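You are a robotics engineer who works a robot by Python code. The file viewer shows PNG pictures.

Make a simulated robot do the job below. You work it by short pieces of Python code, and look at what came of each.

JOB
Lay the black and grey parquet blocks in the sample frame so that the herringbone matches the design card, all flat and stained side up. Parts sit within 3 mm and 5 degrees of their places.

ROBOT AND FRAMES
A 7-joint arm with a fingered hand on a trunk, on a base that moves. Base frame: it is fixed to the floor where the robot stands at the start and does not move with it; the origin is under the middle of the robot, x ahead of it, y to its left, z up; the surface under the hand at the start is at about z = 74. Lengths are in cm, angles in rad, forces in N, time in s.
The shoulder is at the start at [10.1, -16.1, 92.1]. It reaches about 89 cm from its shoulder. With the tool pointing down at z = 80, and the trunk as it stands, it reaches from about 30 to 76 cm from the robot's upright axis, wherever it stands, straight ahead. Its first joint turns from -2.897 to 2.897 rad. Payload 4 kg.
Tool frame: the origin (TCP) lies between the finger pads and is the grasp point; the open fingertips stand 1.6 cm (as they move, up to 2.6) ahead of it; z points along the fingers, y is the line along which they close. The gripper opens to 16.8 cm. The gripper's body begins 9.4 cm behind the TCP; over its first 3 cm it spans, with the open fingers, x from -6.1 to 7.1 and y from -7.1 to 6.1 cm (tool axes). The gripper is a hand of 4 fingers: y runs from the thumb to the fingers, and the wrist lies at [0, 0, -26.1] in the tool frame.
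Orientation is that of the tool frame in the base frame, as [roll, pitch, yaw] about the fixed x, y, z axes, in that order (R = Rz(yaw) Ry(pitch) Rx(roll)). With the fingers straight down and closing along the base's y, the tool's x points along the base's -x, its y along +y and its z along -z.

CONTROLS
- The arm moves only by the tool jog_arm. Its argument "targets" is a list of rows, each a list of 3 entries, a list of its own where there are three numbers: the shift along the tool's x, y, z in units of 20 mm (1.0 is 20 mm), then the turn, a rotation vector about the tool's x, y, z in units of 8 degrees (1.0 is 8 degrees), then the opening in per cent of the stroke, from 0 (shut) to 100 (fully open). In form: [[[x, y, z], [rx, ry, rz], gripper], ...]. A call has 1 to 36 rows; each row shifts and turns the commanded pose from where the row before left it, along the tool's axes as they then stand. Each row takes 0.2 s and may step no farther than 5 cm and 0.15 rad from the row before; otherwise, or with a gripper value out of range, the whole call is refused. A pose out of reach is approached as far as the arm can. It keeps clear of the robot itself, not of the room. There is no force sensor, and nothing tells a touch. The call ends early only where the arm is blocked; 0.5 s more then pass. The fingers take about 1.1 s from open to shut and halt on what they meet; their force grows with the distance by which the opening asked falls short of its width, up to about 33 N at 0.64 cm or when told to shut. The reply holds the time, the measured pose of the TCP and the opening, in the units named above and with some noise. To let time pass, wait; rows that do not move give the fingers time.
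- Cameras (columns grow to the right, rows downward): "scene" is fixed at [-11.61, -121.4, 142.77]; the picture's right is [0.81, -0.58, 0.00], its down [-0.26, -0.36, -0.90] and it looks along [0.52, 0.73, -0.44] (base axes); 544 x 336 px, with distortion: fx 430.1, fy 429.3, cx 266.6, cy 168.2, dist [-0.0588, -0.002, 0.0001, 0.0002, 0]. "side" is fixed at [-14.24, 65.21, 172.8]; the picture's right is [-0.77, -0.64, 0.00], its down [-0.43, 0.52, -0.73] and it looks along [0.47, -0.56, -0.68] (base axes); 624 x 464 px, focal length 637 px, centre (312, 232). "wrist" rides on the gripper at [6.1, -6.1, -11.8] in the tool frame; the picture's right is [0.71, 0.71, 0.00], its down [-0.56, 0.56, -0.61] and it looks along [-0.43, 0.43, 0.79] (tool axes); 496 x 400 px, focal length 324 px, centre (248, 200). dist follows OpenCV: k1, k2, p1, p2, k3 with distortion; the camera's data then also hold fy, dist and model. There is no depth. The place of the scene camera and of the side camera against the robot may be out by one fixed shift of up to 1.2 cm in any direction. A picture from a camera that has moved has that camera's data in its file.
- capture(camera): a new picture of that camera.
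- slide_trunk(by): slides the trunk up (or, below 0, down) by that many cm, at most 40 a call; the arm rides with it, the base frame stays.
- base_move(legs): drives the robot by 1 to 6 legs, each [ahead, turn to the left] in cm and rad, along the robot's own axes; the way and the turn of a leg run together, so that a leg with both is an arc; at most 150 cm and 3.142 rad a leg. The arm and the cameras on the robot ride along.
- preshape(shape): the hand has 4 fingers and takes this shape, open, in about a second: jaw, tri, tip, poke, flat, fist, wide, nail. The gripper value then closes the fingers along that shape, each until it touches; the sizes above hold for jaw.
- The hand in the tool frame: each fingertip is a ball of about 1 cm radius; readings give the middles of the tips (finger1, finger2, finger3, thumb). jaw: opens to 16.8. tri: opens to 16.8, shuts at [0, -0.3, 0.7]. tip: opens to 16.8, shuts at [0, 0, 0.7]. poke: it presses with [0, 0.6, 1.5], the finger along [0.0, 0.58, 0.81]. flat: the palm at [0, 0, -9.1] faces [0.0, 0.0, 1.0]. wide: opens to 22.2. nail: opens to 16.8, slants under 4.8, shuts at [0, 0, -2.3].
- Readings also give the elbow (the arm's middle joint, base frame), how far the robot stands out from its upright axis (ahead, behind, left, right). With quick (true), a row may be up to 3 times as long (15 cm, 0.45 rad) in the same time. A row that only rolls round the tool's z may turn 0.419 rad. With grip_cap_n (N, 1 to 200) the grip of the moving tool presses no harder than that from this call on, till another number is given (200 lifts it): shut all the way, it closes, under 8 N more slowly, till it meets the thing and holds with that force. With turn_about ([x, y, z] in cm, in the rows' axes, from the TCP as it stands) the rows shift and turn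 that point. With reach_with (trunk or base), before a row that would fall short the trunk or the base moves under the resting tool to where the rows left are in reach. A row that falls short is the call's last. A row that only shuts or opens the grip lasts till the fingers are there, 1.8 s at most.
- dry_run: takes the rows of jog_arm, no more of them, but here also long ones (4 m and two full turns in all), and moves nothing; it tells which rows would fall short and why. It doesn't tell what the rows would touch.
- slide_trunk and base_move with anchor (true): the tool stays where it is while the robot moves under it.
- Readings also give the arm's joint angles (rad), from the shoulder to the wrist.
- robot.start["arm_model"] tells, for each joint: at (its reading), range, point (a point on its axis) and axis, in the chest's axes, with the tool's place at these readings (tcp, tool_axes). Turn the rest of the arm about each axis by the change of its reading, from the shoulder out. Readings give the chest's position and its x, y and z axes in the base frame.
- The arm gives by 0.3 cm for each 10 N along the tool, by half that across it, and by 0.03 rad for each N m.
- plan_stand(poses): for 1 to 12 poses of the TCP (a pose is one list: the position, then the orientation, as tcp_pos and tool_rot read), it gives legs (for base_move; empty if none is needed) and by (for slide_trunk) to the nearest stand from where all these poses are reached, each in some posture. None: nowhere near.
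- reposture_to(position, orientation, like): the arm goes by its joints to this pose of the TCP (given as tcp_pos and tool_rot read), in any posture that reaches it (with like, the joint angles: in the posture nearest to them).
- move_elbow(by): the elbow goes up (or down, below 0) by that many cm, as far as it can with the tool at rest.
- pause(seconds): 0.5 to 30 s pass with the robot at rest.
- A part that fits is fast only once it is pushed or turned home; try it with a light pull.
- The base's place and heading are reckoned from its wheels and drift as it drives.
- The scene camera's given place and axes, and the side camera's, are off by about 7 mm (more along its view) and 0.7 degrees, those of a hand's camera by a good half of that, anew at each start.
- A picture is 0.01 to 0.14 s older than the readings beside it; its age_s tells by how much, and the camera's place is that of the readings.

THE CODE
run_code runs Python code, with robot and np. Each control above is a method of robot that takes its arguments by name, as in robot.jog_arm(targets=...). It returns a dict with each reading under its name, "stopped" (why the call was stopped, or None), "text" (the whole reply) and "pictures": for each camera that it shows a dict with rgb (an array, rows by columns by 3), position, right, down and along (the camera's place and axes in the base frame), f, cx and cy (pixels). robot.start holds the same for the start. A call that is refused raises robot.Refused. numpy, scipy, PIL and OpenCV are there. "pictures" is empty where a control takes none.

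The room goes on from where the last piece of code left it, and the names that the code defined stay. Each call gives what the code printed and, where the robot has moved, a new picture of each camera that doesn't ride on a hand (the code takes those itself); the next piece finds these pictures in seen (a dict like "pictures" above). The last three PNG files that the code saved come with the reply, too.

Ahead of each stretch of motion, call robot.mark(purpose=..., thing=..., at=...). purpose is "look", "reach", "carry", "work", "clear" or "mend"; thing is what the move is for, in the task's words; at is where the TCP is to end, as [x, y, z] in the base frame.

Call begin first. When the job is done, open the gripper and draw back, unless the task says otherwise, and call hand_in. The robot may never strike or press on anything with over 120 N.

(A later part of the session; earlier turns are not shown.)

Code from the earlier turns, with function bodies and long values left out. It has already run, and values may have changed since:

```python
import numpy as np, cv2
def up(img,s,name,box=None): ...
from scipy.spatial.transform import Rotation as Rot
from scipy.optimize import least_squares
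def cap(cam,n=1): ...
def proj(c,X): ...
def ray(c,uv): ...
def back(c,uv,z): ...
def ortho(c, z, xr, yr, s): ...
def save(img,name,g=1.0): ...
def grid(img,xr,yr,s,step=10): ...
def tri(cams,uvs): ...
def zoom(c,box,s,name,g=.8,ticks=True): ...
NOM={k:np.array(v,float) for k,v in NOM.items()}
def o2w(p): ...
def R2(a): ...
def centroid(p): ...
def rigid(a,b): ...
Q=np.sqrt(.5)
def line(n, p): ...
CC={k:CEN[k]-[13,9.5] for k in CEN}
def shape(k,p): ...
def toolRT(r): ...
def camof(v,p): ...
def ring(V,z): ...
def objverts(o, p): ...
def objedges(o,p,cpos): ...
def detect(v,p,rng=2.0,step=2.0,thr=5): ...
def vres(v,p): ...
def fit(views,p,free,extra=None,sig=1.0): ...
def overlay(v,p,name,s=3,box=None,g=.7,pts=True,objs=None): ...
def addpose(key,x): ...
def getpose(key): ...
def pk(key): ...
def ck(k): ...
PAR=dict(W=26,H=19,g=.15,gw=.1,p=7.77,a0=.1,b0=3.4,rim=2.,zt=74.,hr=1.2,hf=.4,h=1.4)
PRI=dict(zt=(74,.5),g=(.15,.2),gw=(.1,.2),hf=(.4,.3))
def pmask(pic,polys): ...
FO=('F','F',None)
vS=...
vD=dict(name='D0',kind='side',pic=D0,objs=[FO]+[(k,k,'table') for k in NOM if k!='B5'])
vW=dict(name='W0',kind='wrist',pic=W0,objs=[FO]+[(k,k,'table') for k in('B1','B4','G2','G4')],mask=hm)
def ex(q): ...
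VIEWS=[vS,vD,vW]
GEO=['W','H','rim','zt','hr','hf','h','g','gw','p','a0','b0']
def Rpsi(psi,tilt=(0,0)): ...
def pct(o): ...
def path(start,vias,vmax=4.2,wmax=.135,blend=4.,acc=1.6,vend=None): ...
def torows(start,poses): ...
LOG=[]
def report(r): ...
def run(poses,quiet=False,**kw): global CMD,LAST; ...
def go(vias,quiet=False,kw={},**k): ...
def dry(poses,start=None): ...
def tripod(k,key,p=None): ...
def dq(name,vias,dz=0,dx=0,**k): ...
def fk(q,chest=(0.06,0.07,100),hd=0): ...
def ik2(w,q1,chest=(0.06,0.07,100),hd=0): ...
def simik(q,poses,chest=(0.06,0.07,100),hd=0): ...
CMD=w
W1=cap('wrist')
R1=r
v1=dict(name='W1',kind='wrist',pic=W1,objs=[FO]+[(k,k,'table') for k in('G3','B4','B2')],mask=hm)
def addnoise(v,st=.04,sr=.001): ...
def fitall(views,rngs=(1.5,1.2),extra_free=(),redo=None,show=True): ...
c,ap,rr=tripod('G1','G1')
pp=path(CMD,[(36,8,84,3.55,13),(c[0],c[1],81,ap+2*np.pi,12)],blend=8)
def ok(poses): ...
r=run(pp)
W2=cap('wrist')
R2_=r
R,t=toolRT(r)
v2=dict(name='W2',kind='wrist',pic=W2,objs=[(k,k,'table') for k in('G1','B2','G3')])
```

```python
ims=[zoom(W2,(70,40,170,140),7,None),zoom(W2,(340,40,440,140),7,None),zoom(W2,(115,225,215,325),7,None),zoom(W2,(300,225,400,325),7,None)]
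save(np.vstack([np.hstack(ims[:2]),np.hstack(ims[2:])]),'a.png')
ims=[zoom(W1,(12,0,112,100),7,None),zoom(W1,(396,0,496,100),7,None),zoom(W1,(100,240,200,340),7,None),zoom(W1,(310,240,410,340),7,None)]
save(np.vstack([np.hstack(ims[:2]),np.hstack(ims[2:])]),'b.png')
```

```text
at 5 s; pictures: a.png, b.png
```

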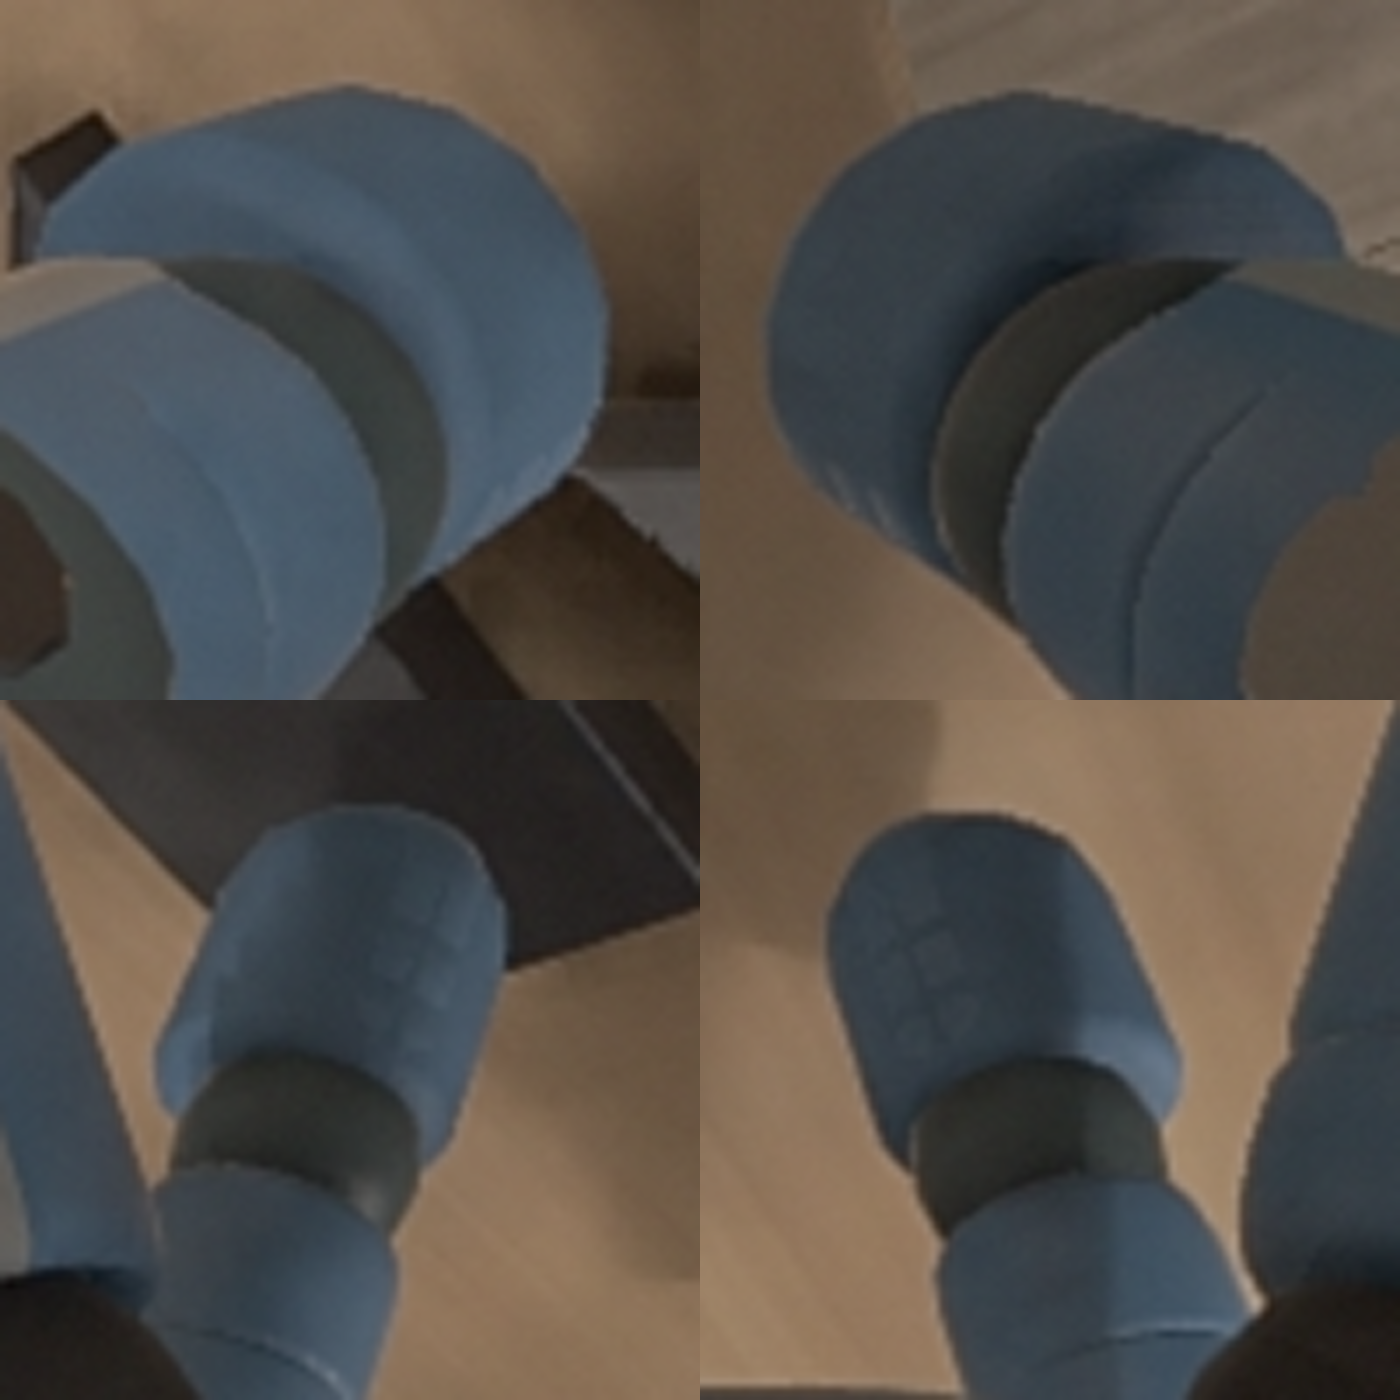

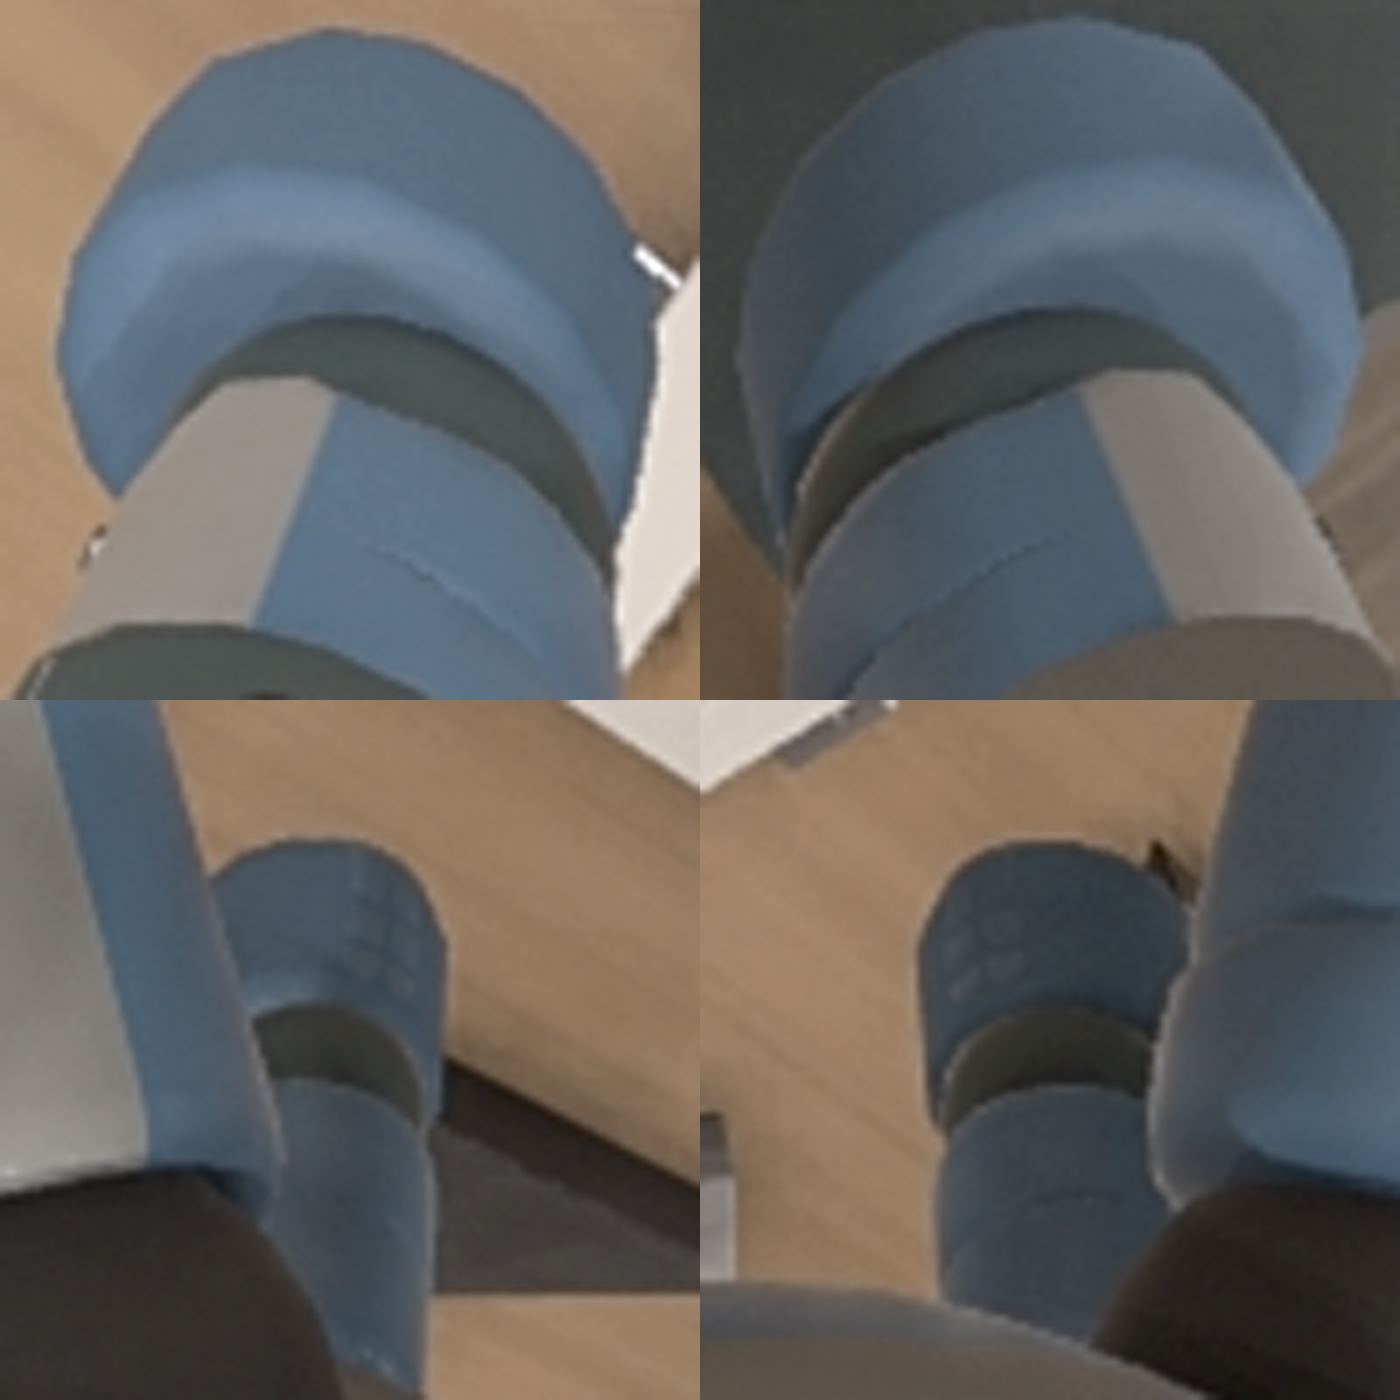

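```python
CT=dict(position=np.array([6.1,-6.1,-11.8]),right=np.array([Q,Q,0]),along=np.array([-.4341,.4341,.7894]),f=324.,cx=248.,cy=200.)
CT['down']=np.cross(CT['along'],CT['right']);vT=dict(name='T',kind='wrist',pic=CT)
def zp(pts,o,off): return (np.array(pts)-off)/7+o
TIPOBS=[
((0.03,-7.03,.66),zp([(350,85),(440,100),(500,140),(570,220),(607,320),(603,400),(570,470)],(70,40),(0,0))),
((6.95,0,.62),zp([(1030,92),(940,108),(870,150),(795,230),(767,325),(773,410),(800,470)],(340,40),(700,0))),
((-6.98,0,.63),zp([(235,865),(270,825),(335,804),(400,808),(460,838),(495,890),(508,930)],(115,225),(0,700))),
((0,6.93,.61),zp([(827,935),(840,880),(875,838),(925,815),(995,815),(1060,838),(1105,890)],(300,225),(700,700))),
((0,-9.34,.69),zp([(150,132),(215,62),(330,30),(420,42),(510,90),(590,185),(650,300)],(12,0),(0,0))),
((9.31,0,.69),zp([(1195,45),(1080,17),(990,30),(890,80),(800,160),(750,270),(740,360)],(396,0),(700,0))),
((-9.33,0,.69),zp([(215,875),(270,846),(330,838),(380,850),(425,890),(447,945)],(100,240),(0,700))),
((0,9.33,.67),zp([(918,950),(940,890),(990,850),(1040,841),(1100,848),(1150,872)],(310,240),(700,700)))]
PAR['rho']=1.;PRI['rho']=(.98,.05)
def tipres(q,raw=False):
    c=camof(vT,q);R=[]
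    for C,uv in TIPOBS:
        r=ray(c,uv);r/=np.linalg.norm(r,axis=1)[:,None];R.append(np.linalg.norm(np.cross(r,np.array(C)-c['position']),axis=1)-q['rho'])
    return R if raw else np.concatenate(R)/.07
q=dict(PAR);sd=fit([],q,ck('wrist')+['rho'],tipres);print({k:(round(q[k],4),round(float(sd[k]),4)) for k in sd});print([x.round(2) for x in tipres(q,True)])
def fmask(pic,r,grow=0):
    c=camof(vT,PAR);m=np.zeros(pic['rgb'].shape[:2],np.uint8)
    sph=Rot.random(60,random_state=1).apply([0,0,1]);sph=np.vstack([sph,-sph])
    for T,e in zip(r['fingertips'],([1,0,0],[0,1,0],[-1,0,0],[0,-1,0])):
        T=np.array(T);e=np.array(e,float);rt=T@e;B=np.array([3.6,-11.3]);d=np.array([rt,T[2]])-B;L=np.linalg.norm(d);l1,l2=6.95,6.5
        a=min(l1,(l1*l1-l2*l2+L*L)/(2*L));hh=np.sqrt(max(0,l1*l1-a*a));K=B+a*d/L+hh*np.array([d[1],-d[0]])/L
        K3=K[0]*e+[0,0,K[1]];B3=B[0]*e+[0,0,B[1]]
        for (X,ra),(Y,rb) in(((T,1.1),(K3,1.3)),((K3,1.45),(B3*.7+K3*.3,1.6))):
            Pp=np.vstack([X+sph*(ra+grow),Y+sph*(rb+grow)]);Pp=Pp[(Pp-c['position'])@c['along']>.5]
            cv2.fillConvexPoly(m,cv2.convexHull(np.clip(proj(c,Pp),-3000,3000).astype(np.int32)),1)
    cv2.fillPoly(m,[np.array([(0,400),(0,340),(130,305),(155,350),(200,362),(255,328),(310,318),(365,325),(385,305),(496,345),(496,400)])],1)
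    return cv2.dilate(m,np.ones((5,5),np.uint8))
for k in ck('wrist')+['rho']:PAR[k]=q[k]
v2['mask']=fmask(W2,R2_)
save(W2['rgb']*(1-.5*v2['mask'][...,None]),'a.png',.7);save(W1['rgb']*(1-.5*fmask(W1,R1)[...,None]),'b.png',.7)
```

```text
{'wrist_t0': (-0.1209, 0.0644), 'wrist_t1': (-0.2882, 0.071), 'wrist_t2': (-0.4485, 0.0371), 'wrist_r0': (0.0053, 0.0036), 'wrist_r1': (-0.007, 0.0036), 'wrist_r2': (0.0008, 0.0021), 'rho': (1.1503, 0.0173)}
[array([ 0.05,  0.05,  0.01, -0.  ,  0.01,  0.03,  0.04]), array([ 0.06,  0.05,  0.03,  0.03,  0.  , -0.  ,  0.01]), array([0.06, 0.1 , 0.04, 0.02, 0.03, 0.02, 0.05]), array([-0.03, -0.01, -0.02, -0.04, -0.05,  0.01,  0.03]), array([ 0.  , -0.02, -0.03, -0.03, -0.03, -0.07,  0.02]), array([ 0.02, -0.01, -0.02, -0.03,  0.01,  0.01,  0.04]), array([-0.03, -0.06, -0.04,  0.  ,  0.02,  0.04]), array([ 0.04,  0.03, -0.  , -0.05, -0.04, -0.01])]
at 5 s; pictures: a.png, b.png
```

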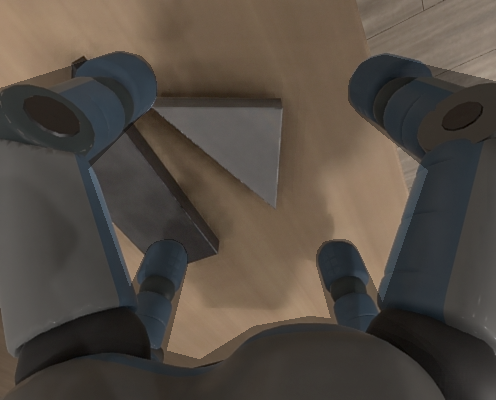

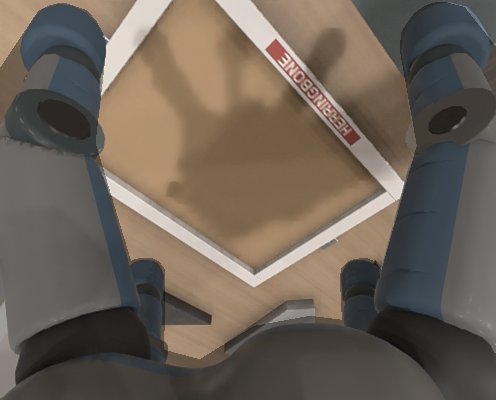

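```python
PAR.update(ta=1.1,tb=1.1,tc=1.,tn=0.,ts=0.);PRI.update(ta=(1.1,.2),tb=(1.1,.2),tc=(1.,.3),tn=(0,.2),ts=(0,.3))
TK=['ta','tb','tc','tn','ts']
def tiltof(rt,z=.68):
    B=np.array([3.6,-11.3]);d=np.array([rt,z])-B;L=np.linalg.norm(d);l1,l2=6.95,6.5
    a=min(l1,(l1*l1-l2*l2+L*L)/(2*L));hh=np.sqrt(max(0,l1*l1-a*a));K=B+a*d/L+hh*np.array([d[1],-d[0]])/L
    return np.arctan2(rt-K[0],z-K[1]),K
print([(r_,np.degrees(tiltof(r_)[0]).round(0),tiltof(r_)[1].round(1)) for r_ in(9.33,7,5,3.8,2.5)])
def tipres(q,raw=False):
    c=camof(vT,q);R=[]
    for C,uv in TIPOBS:
        C=np.array(C);rt=np.linalg.norm(C[:2]);e=np.r_[C[:2]/rt,0];ph=tiltof(rt)[0];ax=np.sin(ph)*e+[0,0,np.cos(ph)];n=np.cos(ph)*e-[0,0,np.sin(ph)];l=np.cross(n,ax)
        M=np.array([l/q['ta'],n/q['tb'],ax/q['tc']]);r=ray(c,uv)@M.T;r/=np.linalg.norm(r,axis=1)[:,None]
        R.append(np.linalg.norm(np.cross(r,M@(C+q['tn']*n+q['ts']*ax-c['position'])),axis=1)-1)
    return R if raw else np.concatenate(R)/.06
q=dict(PAR);sd=fit([],q,ck('wrist')+TK,tipres);print({k:(round(q[k],4),round(float(sd[k]),4)) for k in sd});print([x.round(2) for x in tipres(q,True)])
for k in ck('wrist')+TK:PAR[k]=q[k]
for v in(vW,v1,v2):addnoise(v,.07,.0012)
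VIEWS=[vS,vD,vW,v1,v2]
def fitall(views,rngs=(1.5,1.2),extra_free=(),redo=None,show=True):
    keys=[]
    for v in views:
        for o in v['objs']:
            for k in pk(o[1])+[o[1]+'_z',o[1]+'_rx',o[1]+'_ry']:
                if k not in keys:keys.append(k)
    free=sum([ck(k) for k in sorted({v['kind'] for v in views})],[])+GEO+TK+keys+sum([ck(v['name']) for v in views],[])+list(extra_free)
    for rng in rngs:
        for v in (redo or views):detect(v,PAR,rng)
        sd=fit(views,PAR,free,tipres)
    if show:
        print([(v['name'],len(v['det']),float(np.median(np.abs(vres(v,PAR))).round(2))) for v in views])
        print(' '.join('%s=%.3f(%.3f)'%(k,PAR[k],sd[k]) for k in GEO+TK+ck('wrist')+pk('F')))
        print({v['name']:[round(PAR[k],3) for k in ck(v['name'])] for v in views if v['kind']=='wrist'})
    return sd
fit([vS,vD,vW,v1],PAR,ck('scene')+ck('side')+GEO+pk('F')+sum([pk(k) for k in NOM],[]))
sd=fitall(VIEWS,(5,2.5,1.5,1.2),redo=[v2])
overlay(v2,PAR,'a.png',4,(50,40,350,290))
```

```text
[(9.33, np.float64(16.0), array([ 7.5, -5.6])), (7, np.float64(-7.0), array([ 7.8, -5.8])), (5, np.float64(-21.0), array([ 7.3, -5.4])), (3.8, np.float64(-27.0), array([ 6.8, -5.1])), (2.5, np.float64(-33.0), array([ 6. , -4.8]))]
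{'wrist_t0': (-0.1227, 0.0648), 'wrist_t1': (-0.3344, 0.0908), 'wrist_t2': (-0.5524, 0.1752), 'wrist_r0': (0.0031, 0.004), 'wrist_r1': (-0.007, 0.0036), 'wrist_r2': (0.0007, 0.0022), 'ta': (1.2014, 0.0424), 'tb': (1.19, 0.0326), 'tc': (1.2122, 0.18), 'tn': (0.0561, 0.0986), 'ts': (-0.0699, 0.1639)}
[array([ 0.02,  0.03,  0.  , -0.01,  0.  ,  0.01,  0.01]), array([ 0.04,  0.03,  0.02,  0.02, -0.  , -0.01, -0.01]), array([0.03, 0.07, 0.04, 0.03, 0.04, 0.02, 0.03]), array([-0.03, -0.01, -0.  , -0.02, -0.04, -0.  , -0.01]), array([-0.02, -0.02, -0.02, -0.02, -0.03, -0.06, -0.  ]), array([ 0.01, -0.01, -0.01, -0.02,  0.01, -0.  ,  0.01]), array([-0.03, -0.04, -0.02,  0.01,  0.01,  0.01]), array([ 0.01,  0.02,  0.01, -0.03, -0.03, -0.01])]
[('S0', 669, 0.09), ('D0', 1253, 0.09), ('W0', 869, 0.09), ('W1', 597, 0.11), ('W2', 368, 0.18)]
W=26.357(0.059) H=19.388(0.053) rim=1.815(0.014) zt=73.924(0.168) hr=1.602(0.042) hf=0.720(0.051) h=1.547(0.026) g=0.100(0.037) gw=0.028(0.047) p=7.782(0.051) a0=0.268(0.045) b0=3.573(0.053) ta=1.201(0.040) tb=1.195(0.032) tc=1.201(0.179) tn=0.083(0.090) ts=-0.058(0.162) wrist_t0=-0.126(0.037) wrist_t1=-0.322(0.059) wrist_t2=-0.605(0.160) wrist_r0=0.004(0.002) wrist_r1=-0.007(0.002) wrist_r2=0.000(0.002) F_x=46.397(0.096) F_y=-10.416(0.109) F_a=-1.418(0.002)
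{'W0': [0.004, 0.01, 0.048, 0.0, -0.0, -0.0], 'W1': [-0.038, 0.002, -0.036, -0.0, 0.001, 0.0], 'W2': [0.034, -0.003, -0.004, -0.0, -0.0, -0.0]}
at 5 s; pictures: a.png
```

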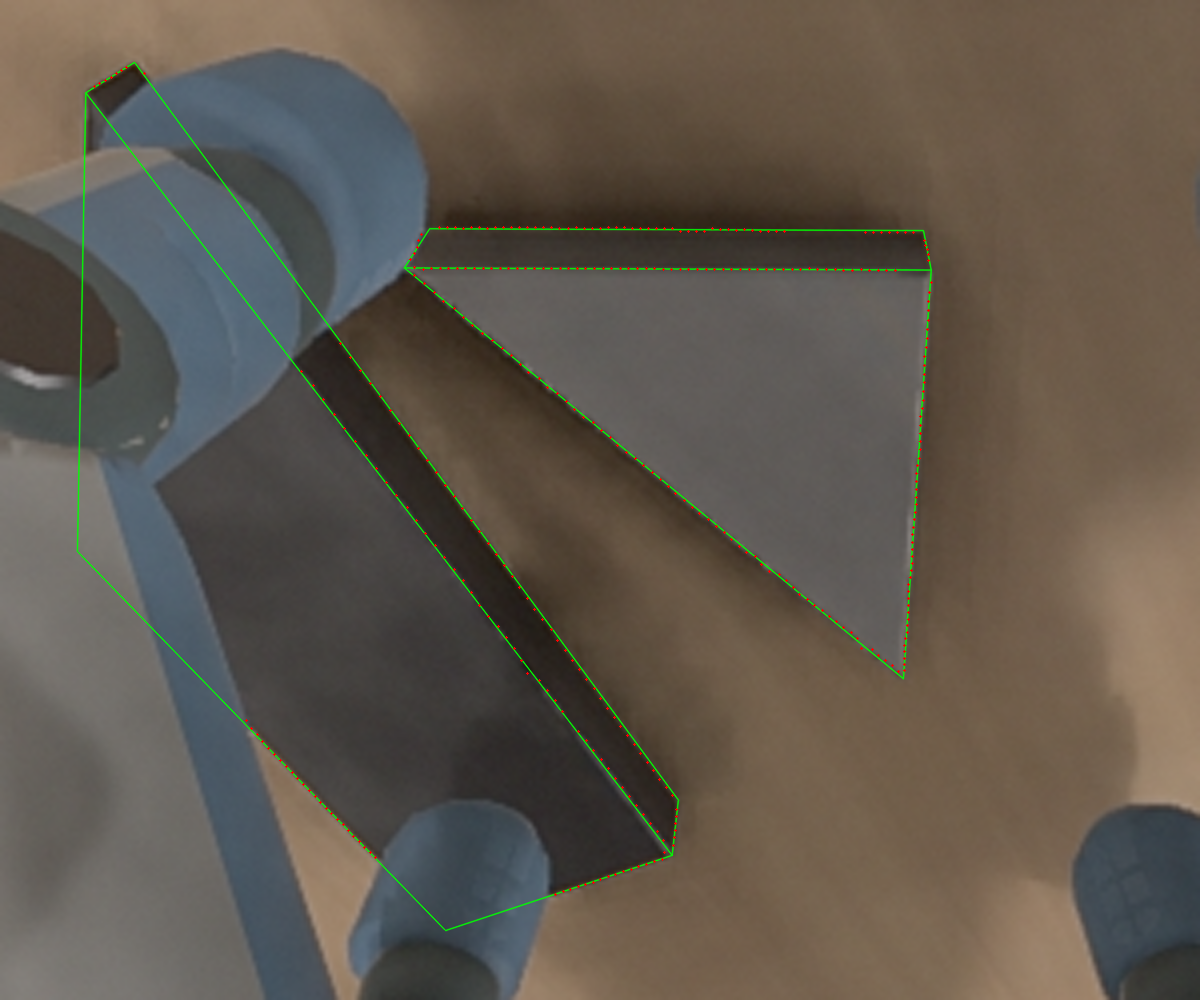

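```python
c,ap,rr=tripod('G1','G1');ps=ap+2*np.pi;zg=PAR['zt']+PAR['h']-.3+.66;print(c,ps,rr,zg)
robot.mark(purpose='reach',thing='grey triangular parquet block',at=[float(c[0]),float(c[1]),float(zg)])
pp=path(CMD,[(c[0],c[1],78.6,ps,7.3),(c[0],c[1],zg,ps,7.2)],blend=1,vmax=2.5,vend=.7)
pp=np.vstack([pp,[[c[0],c[1],zg,ps,5.15,0,0]]]);print(pp[:,[2,4]].round(2).tolist())
r=run(pp,grip_cap_n=10)
W3=cap('wrist');R3=r
v3=dict(name='W3',kind='wrist',pic=W3,objs=[(k,k,'table') for k in('G1','B2')],mask=fmask(W3,r))
overlay(v3,PAR,'a.png',3)
```

```text
[32.63383864 19.17727455] 3.597403670837251 3.8409646661188157 75.83104048123914
[[80.6, 11.23], [79.57, 9.21], [78.12, 7.41], [76.85, 7.24], [76.09, 7.21], [75.83, 7.2], [75.83, 5.15]]
t 7.6 stopped None tcp [32.59 19.17 75.99] psi 3.6042 err [-0.04 -0.01  0.16] [ 0.0026 -0.002  -0.0068] open 5.28 
 tips [[3.03, 0.05, 0.43], [-0.07, 3.32, 0.5], [-3.77, 0.05, 0.63], [0.08, -3.17, 0.52]] 
 q [0.586, -1.738, 0.333, 2.21, 0.003, 0.6, -0.881] chest [0.01, -0.03, 100.02]
at 8 s; pictures: scene, side, a.png
```

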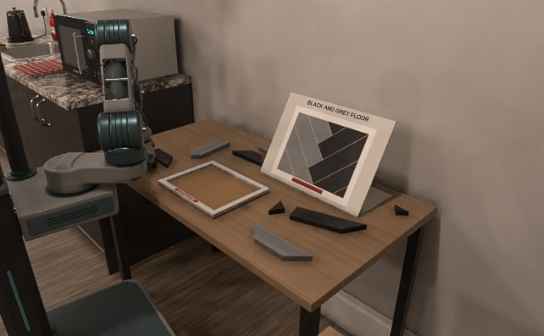

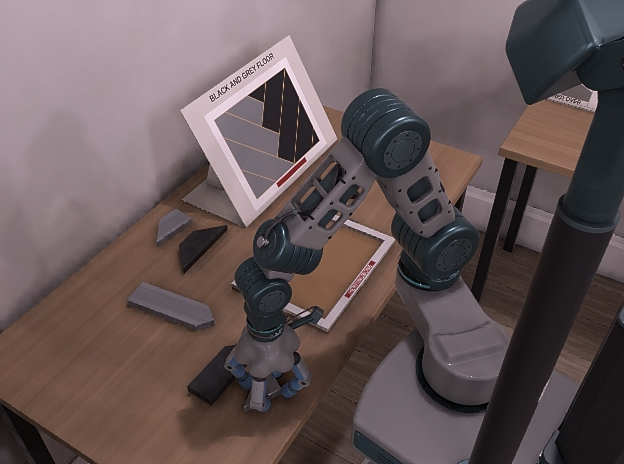

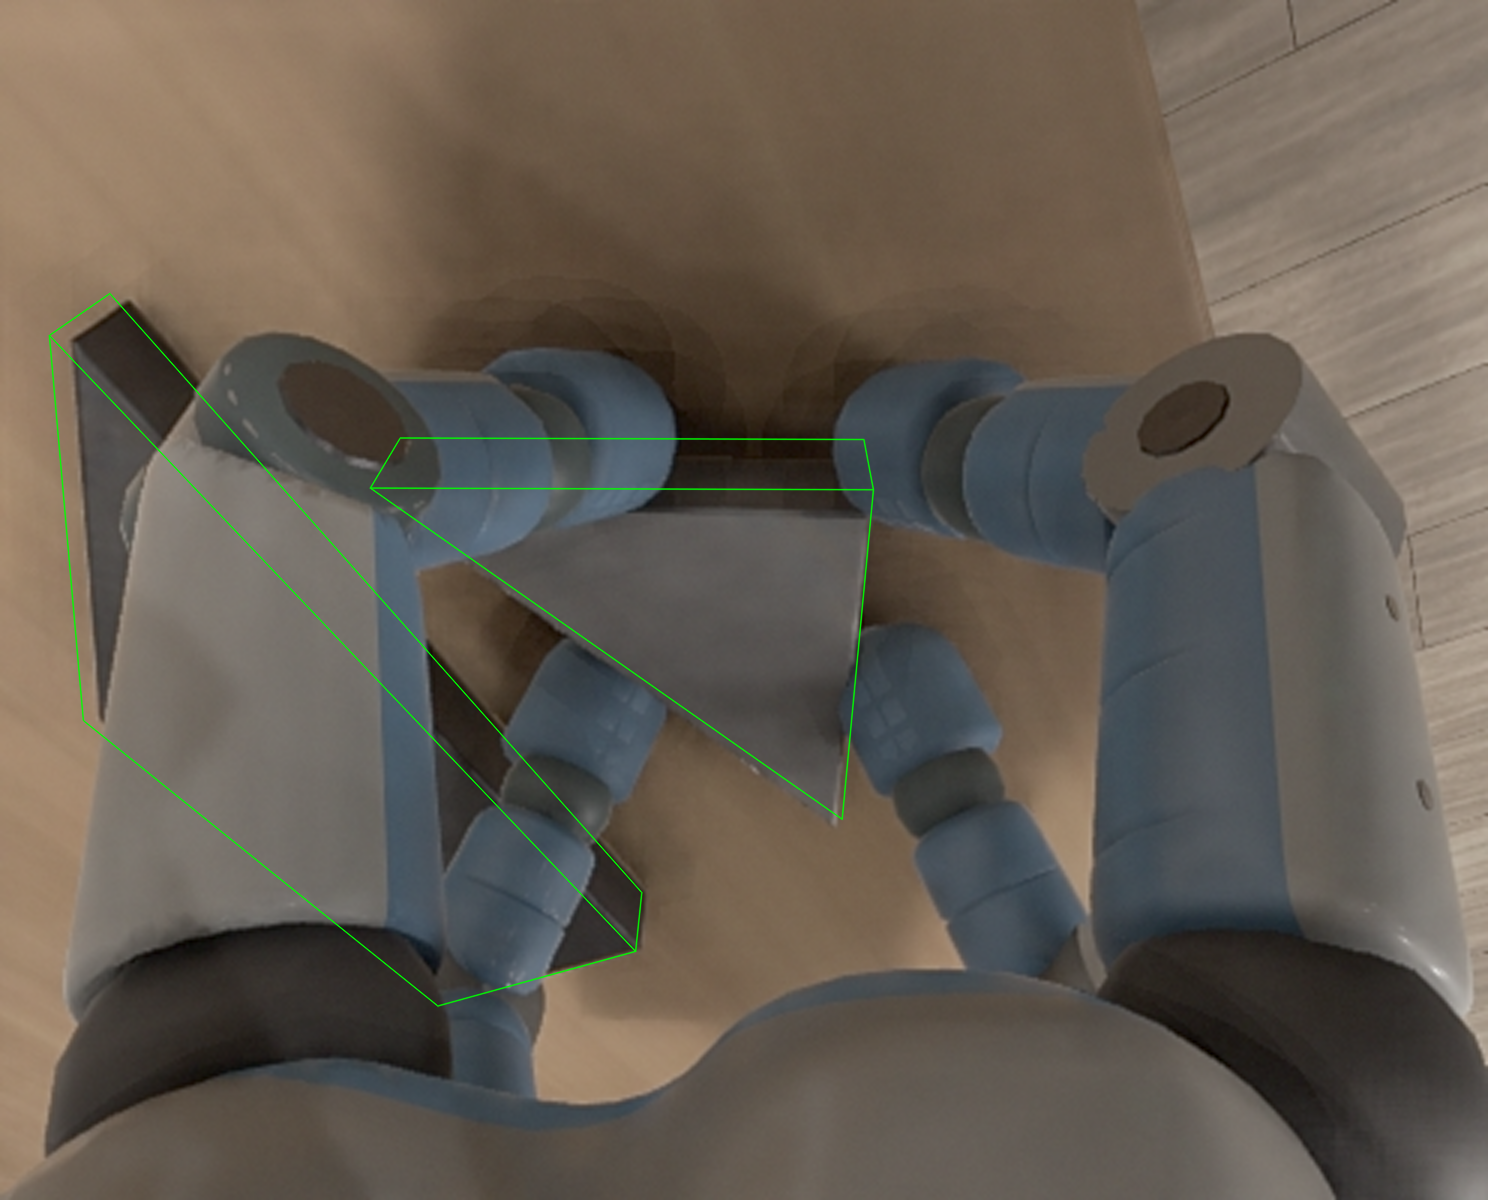

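```python
print(r['text']);R,t=toolRT(r);print(W3['position'],R.T@(W3['position']-t),W3['age_s'])
addpose('G1b',getpose('G1'));v3['objs']=[('G1','G1b','table'),('B2','B2','table')]
addnoise(v3,.3,.003)
for rng in(9,6,3,1.5):
    detect(v3,PAR,rng);sd=fit([v3],PAR,ck('W3')+pk('G1b'))
print({k:(round(PAR[k],3),round(float(sd[k]),3)) for k in sd},getpose('G1'))
def toolof(v,p=None):
    p=p or PAR;c=camof(v,p);ct=camof(vT,p)
    M=np.stack([c['right'],c['down'],c['along']],1);Mt=np.stack([ct['right'],ct['down'],ct['along']],1);R=M@Mt.T
    return R,c['position']-R@ct['position']
R,t=toolof(v3);print('tool',t,np.arctan2(R[1,0],R[0,0]))
X=(objverts(v3['objs'][0],PAR)-t)@R;print(X.round(2))
overlay(v3,PAR,'a.png',4,(10,80,360,350))
s1=cap('side');zoom(s1,(200,330,330,430),10,'b.png',.7)
```

```text
time: 7.6
tcp_pos: [32.59, 19.17, 75.99]
tool_rot: [-3.139, 0.002, -2.679]
opening: 5.28
shape: jaw
fingertips: [[3.03, 0.05, 0.43], [-0.07, 3.32, 0.5], [-3.77, 0.05, 0.63], [0.08, -3.17, 0.52]]
joint angles: [0.586, -1.738, 0.333, 2.21, 0.003, 0.6, -0.881]
elbow: [24.61, 1.7, 123.35]
joints allow a turn about the tool's z of: [3.84, -2.094]
trunk travel left (down, up): [-48.5, 10.5]
robot x, y, heading: [0.08, -0.22, 0.001]
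stands out: [40.5, 25.5, 26.9, 26.7]
chest position: [0.01, -0.03, 100.02]
chest axes: [[1.0, 0.0, 0.0], [0.0, 1.0, -0.0001], [0.0, 0.0001, 1.0]]
[29.85 11.06 87.57] [  6.04809752  -6.06488158 -11.57643416] 0.022
{'W3_t0': (0.045, 0.058), 'W3_t1': (-0.188, 0.046), 'W3_t2': (0.211, 0.053), 'W3_r0': (-0.001, 0.002), 'W3_r1': (-0.0, 0.003), 'W3_r2': (0.001, 0.002), 'G1b_x': (33.852, 0.028), 'G1b_y': (19.916, 0.036), 'G1b_a': (-0.342, 0.004)} [33.65614191 19.69069553 -0.32958715]
tool [32.65332042 19.03321011 75.97131101] -2.679871167961003
[[ 2.1   0.31  0.5 ]
 [-3.06 -5.05  0.51]
 [-3.26  5.48  0.49]
 [ 2.1   0.32  2.05]
 [-3.06 -5.05  2.06]
 [-3.26  5.48  2.04]]
at 8 s; pictures: a.png, b.png
```

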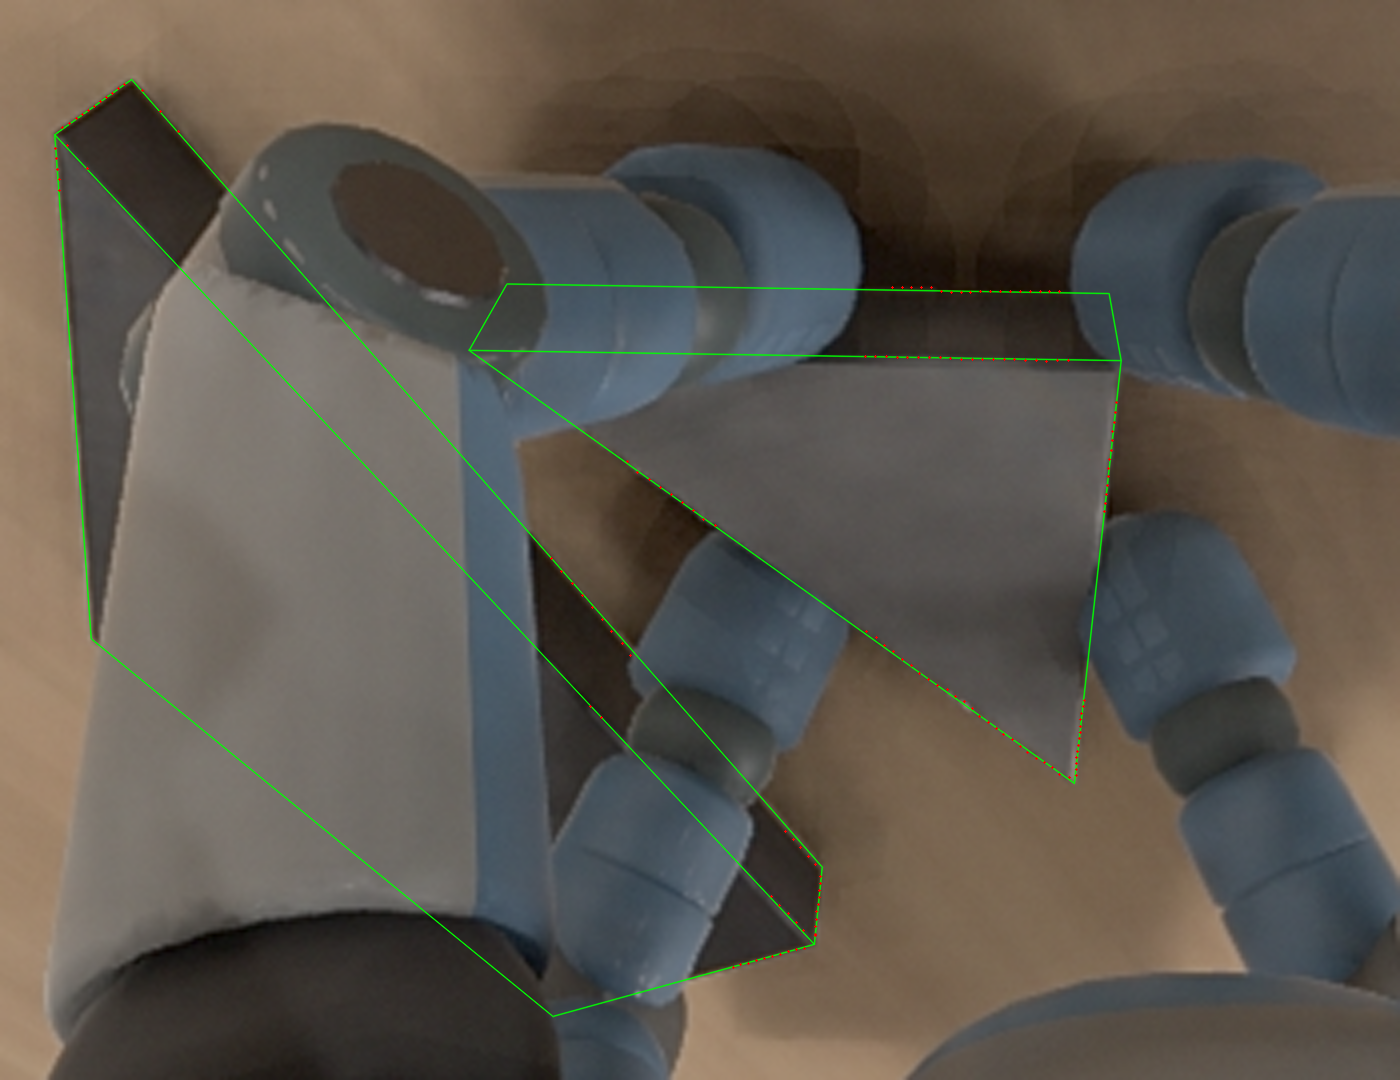

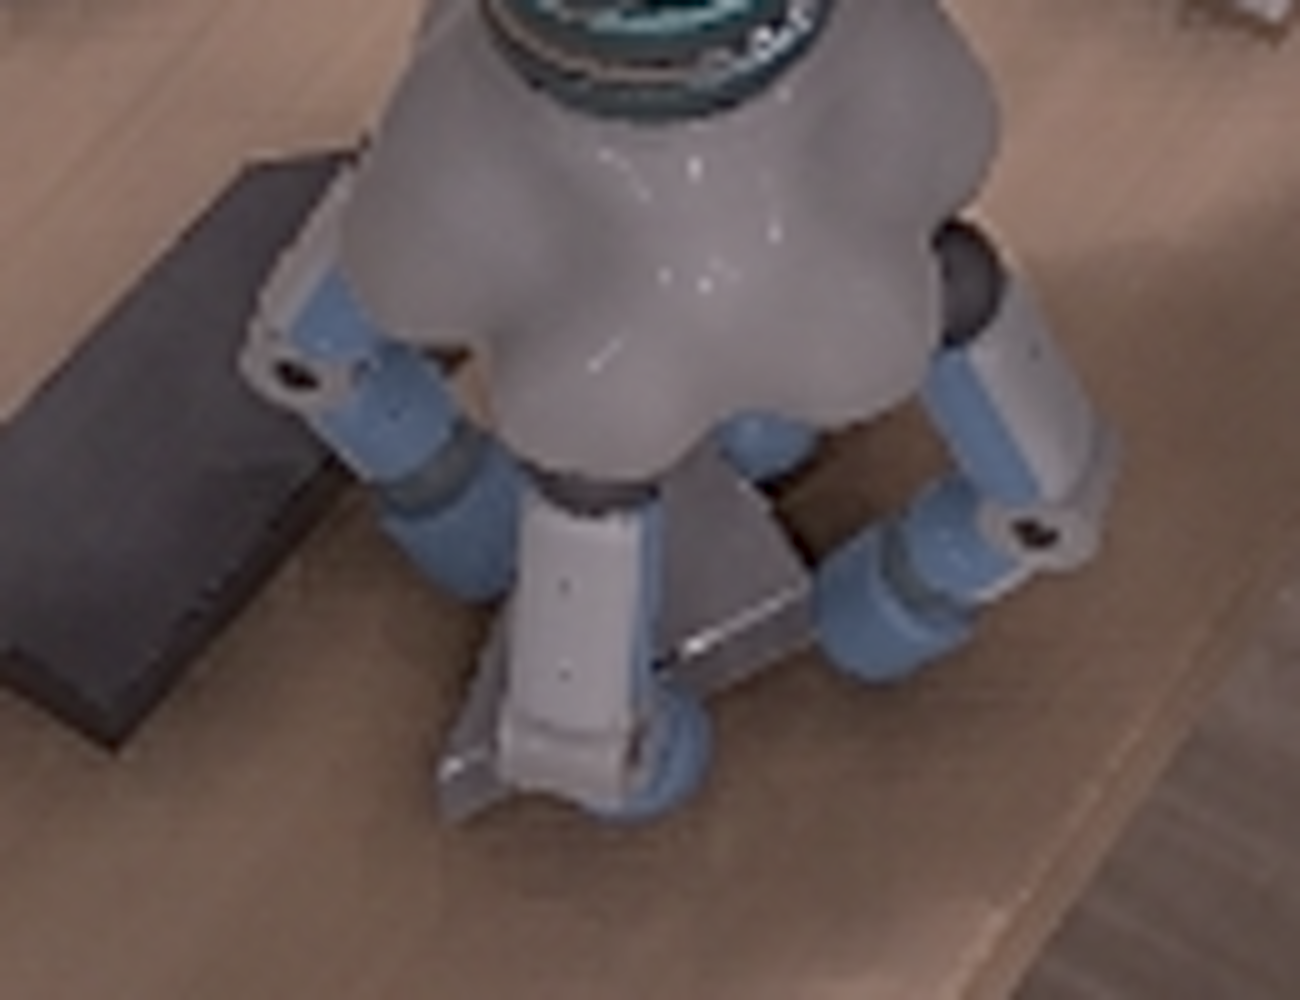

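```python
c=camof(vT,PAR)
for C,uv in (((0.08,-3.17,.52),[(750,149),(800,163),(840,195),(858,240),(860,280),(850,325)]),((3.03,0.05,.43),[(1170,165),(1115,185),(1080,222),(1072,265),(1076,310),(1095,350)]),((-.07,3.32,.5),[(1105,520),(1150,512),(1190,515),(1225,535),(1250,565)])):
    uv=np.array(uv)/4+(10,80);rr_=ray(c,uv);rr_/=np.linalg.norm(rr_,axis=1)[:,None];C=np.array(C);e=np.round(np.r_[C[:2]/np.linalg.norm(C[:2]),0])
    s=least_squares(lambda x:np.linalg.norm(np.cross(rr_,x[0]*e+[0,0,x[1]]-c['position']),axis=1)-x[2],[3.2,.5,1.2]);print(C,s.x.round(2),s.fun.round(2))
im=zoom(W3,(150,100,350,290),7,None,.7).astype(np.uint8)
for T in R3['fingertips']:
    T=np.array(T);u=(proj(c,T)-(150,100))*7;d=np.linalg.norm(T-c['position'])
    cv2.circle(im,tuple(map(int,u)),int(7*324/d*1.0),(0,255,0),1);cv2.circle(im,tuple(map(int,u)),3,(0,255,0),-1)
save(im,'a.png')
print([(k,np.round(v['tcp_pos'],2),c_[:3].round(2)) for k,(c_,v) in enumerate(LOG)])
for r_ in(R1,R2_,R3):print(fk(r_['joint angles'],r_['chest position'])[0].round(2),r_['tcp_pos'])
for v in(vW,v1,v2,v3):print(toolof(v)[1].round(2),toolof(dict(v,name='x'))[1].round(2))
```

```text
[ 0.08 -3.17  0.52] [3.48 0.51 1.26] [-0.01  0.    0.02 -0.01 -0.02  0.02]
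[3.03 0.05 0.43] [3.23 0.65 1.21] [-0.01  0.01  0.03 -0.03 -0.02  0.02]
[-0.07  3.32  0.5 ] [ 3.31 -0.02  1.42] [ 0.01 -0.02  0.02  0.01 -0.01]
[(0, array([32.71, 19.87, 80.99]), array([32.74, 19.78, 81.  ])), (1, array([32.59, 19.17, 75.99]), array([32.63, 19.18, 75.83]))]
[ 40.07 -15.88  90.89] [40.05, -16.0, 90.92]
[32.7  19.75 81.07] [32.71, 19.87, 80.99]
[32.54 19.13 75.91] [32.59, 19.17, 75.99]
[ 32.71 -34.57 103.97] [ 32.7  -34.58 103.92]
[ 40.03 -16.01  91.02] [ 40.08 -16.02  91.06]
[32.76 19.66 81.07] [32.72 19.67 81.07]
[32.65 19.03 75.97] [32.62 19.23 75.77]
at 8 s; pictures: a.png
```

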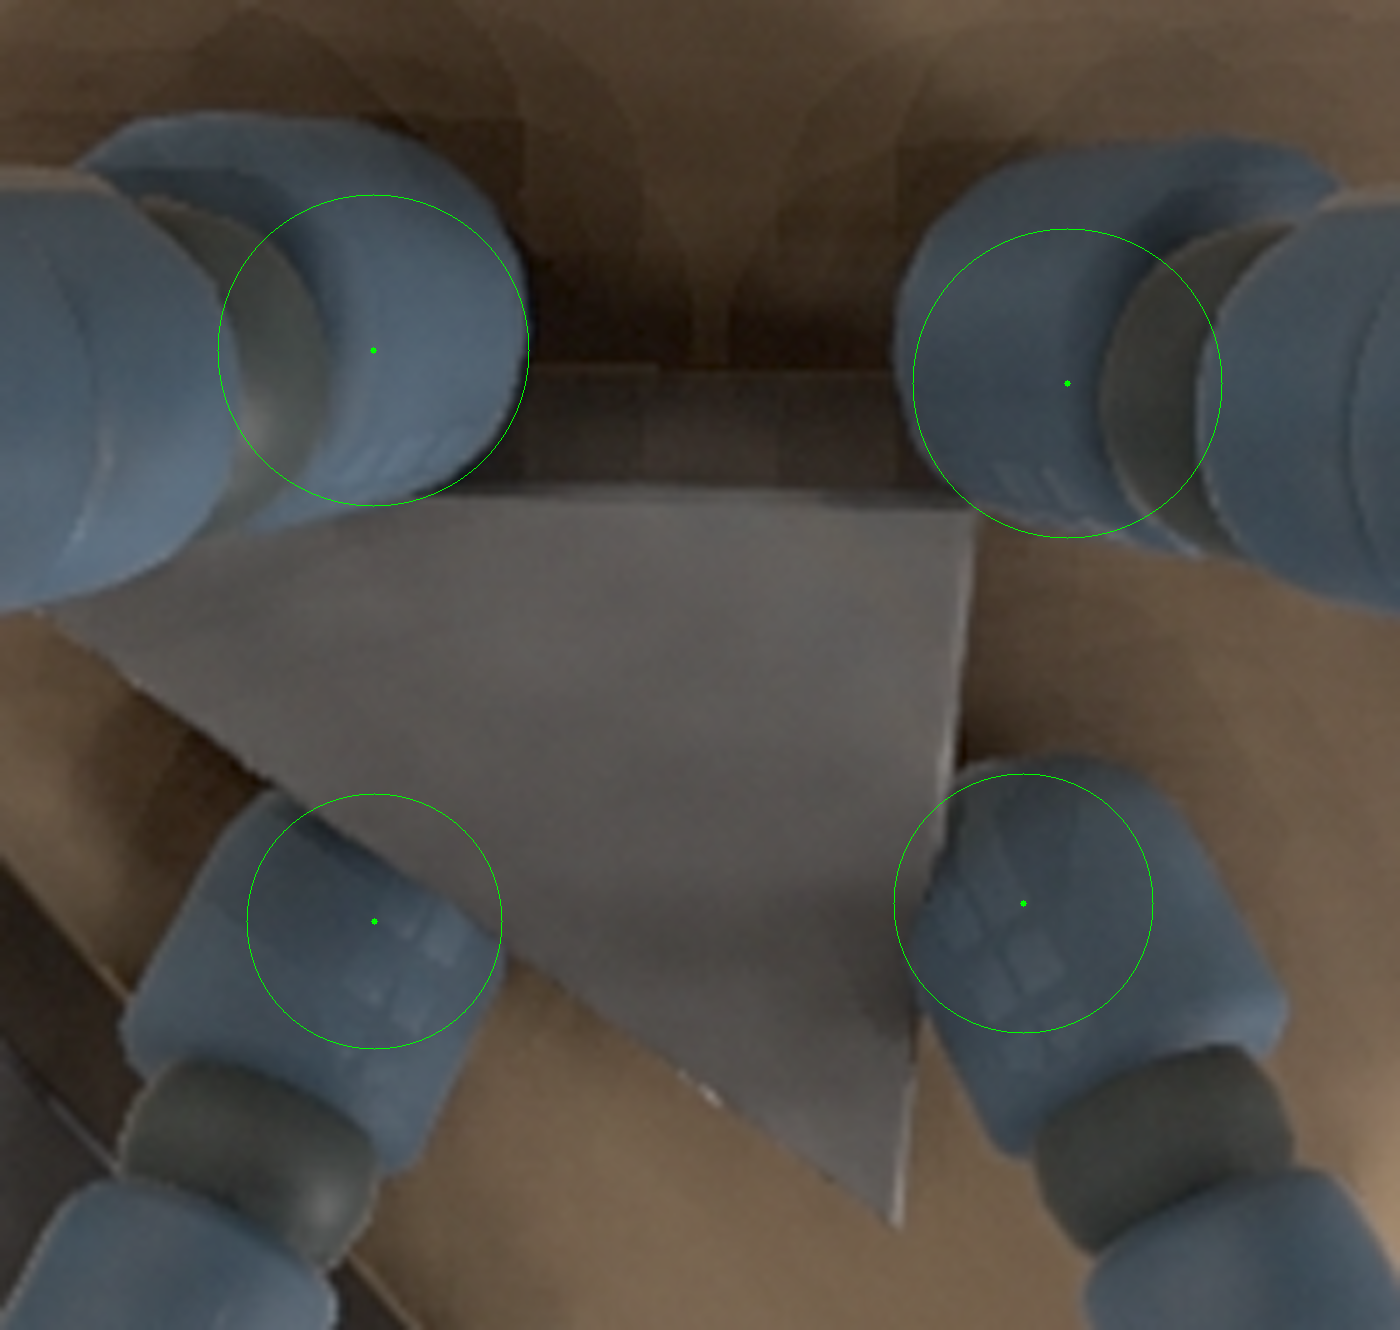

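```python
def target(k,off=(0,0,0),p=None):
    p=p or PAR;F=np.array([p['F_x'],p['F_y']]);c=F+R2(p['F_a'])@(CC[k]+off[:2]);return np.array([c[0],c[1],p['F_a']+off[2]])
def toolfor(tool,piece,tgt):
    """tool (x,y,psi) that brings piece (pose, held at tool) to tgt"""
    da=(tgt[2]-piece[2]+np.pi)%(2*np.pi)-np.pi
    xy=tgt[:2]+R2(da)@(np.array(tool[:2])-piece[:2]);return np.array([xy[0],xy[1],tool[2]+da])
R,t=toolof(v3);tl=toolfor((t[0],t[1],CMD[3]),getpose('G1b'),target('G1'));print(tl)
x,y,_,ps,o=CMD[:5]
pp=path(CMD,[(x,y,79.5,ps,o),(tl[0],tl[1],79.5,tl[2],o),(tl[0],tl[1],76.8,tl[2],o)],blend=2)
print(ok(pp));print(simik(R3['joint angles'],pp)[-1].round(2))
```

```text
[36.38558686 -0.35335407  2.52147849]
True
[ 1.02 -1.58  0.15  2.44 -0.    0.55 -0.39]
at 8 s; pictures: scene, side
```

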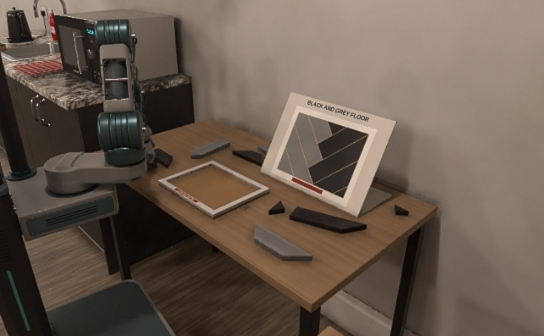

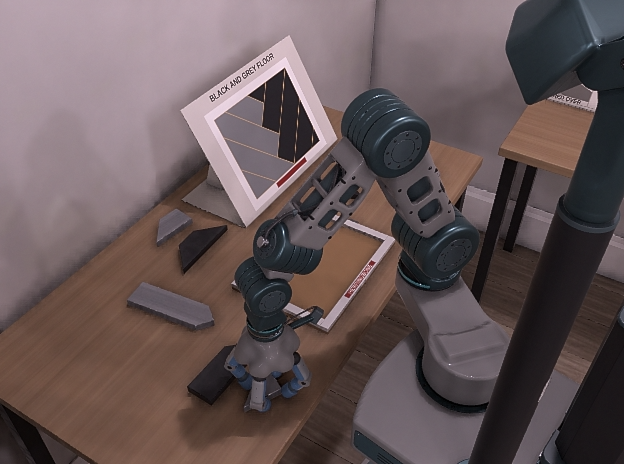

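```python
robot.mark(purpose='carry',thing='grey triangular parquet block',at=[float(tl[0]),float(tl[1]),76.9])
r=go([(x,y,78.6,ps,o)],vmax=1.2,acc=.8)
W4=cap('wrist');R4=r
save(np.hstack([zoom(W3,(150,100,350,290),4,None,.7),zoom(W4,(150,100,350,290),4,None,.7)]),'a.png')
```

```text
t 8.9 stopped None tcp [32.62 19.11 78.59] psi 3.6042 err [-0.01 -0.07 -0.01] [ 0.0026 -0.002  -0.0068] open 5.2 
 tips [[2.95, 0.04, 0.6], [-0.07, 3.32, 0.5], [-3.77, 0.05, 0.63], [0.05, -3.23, 0.64]] 
 q [0.583, -1.733, 0.25, 2.197, 0.003, 0.695, -0.883] chest [0.01, -0.04, 100.02]
at 9 s; pictures: scene, side, a.png
```

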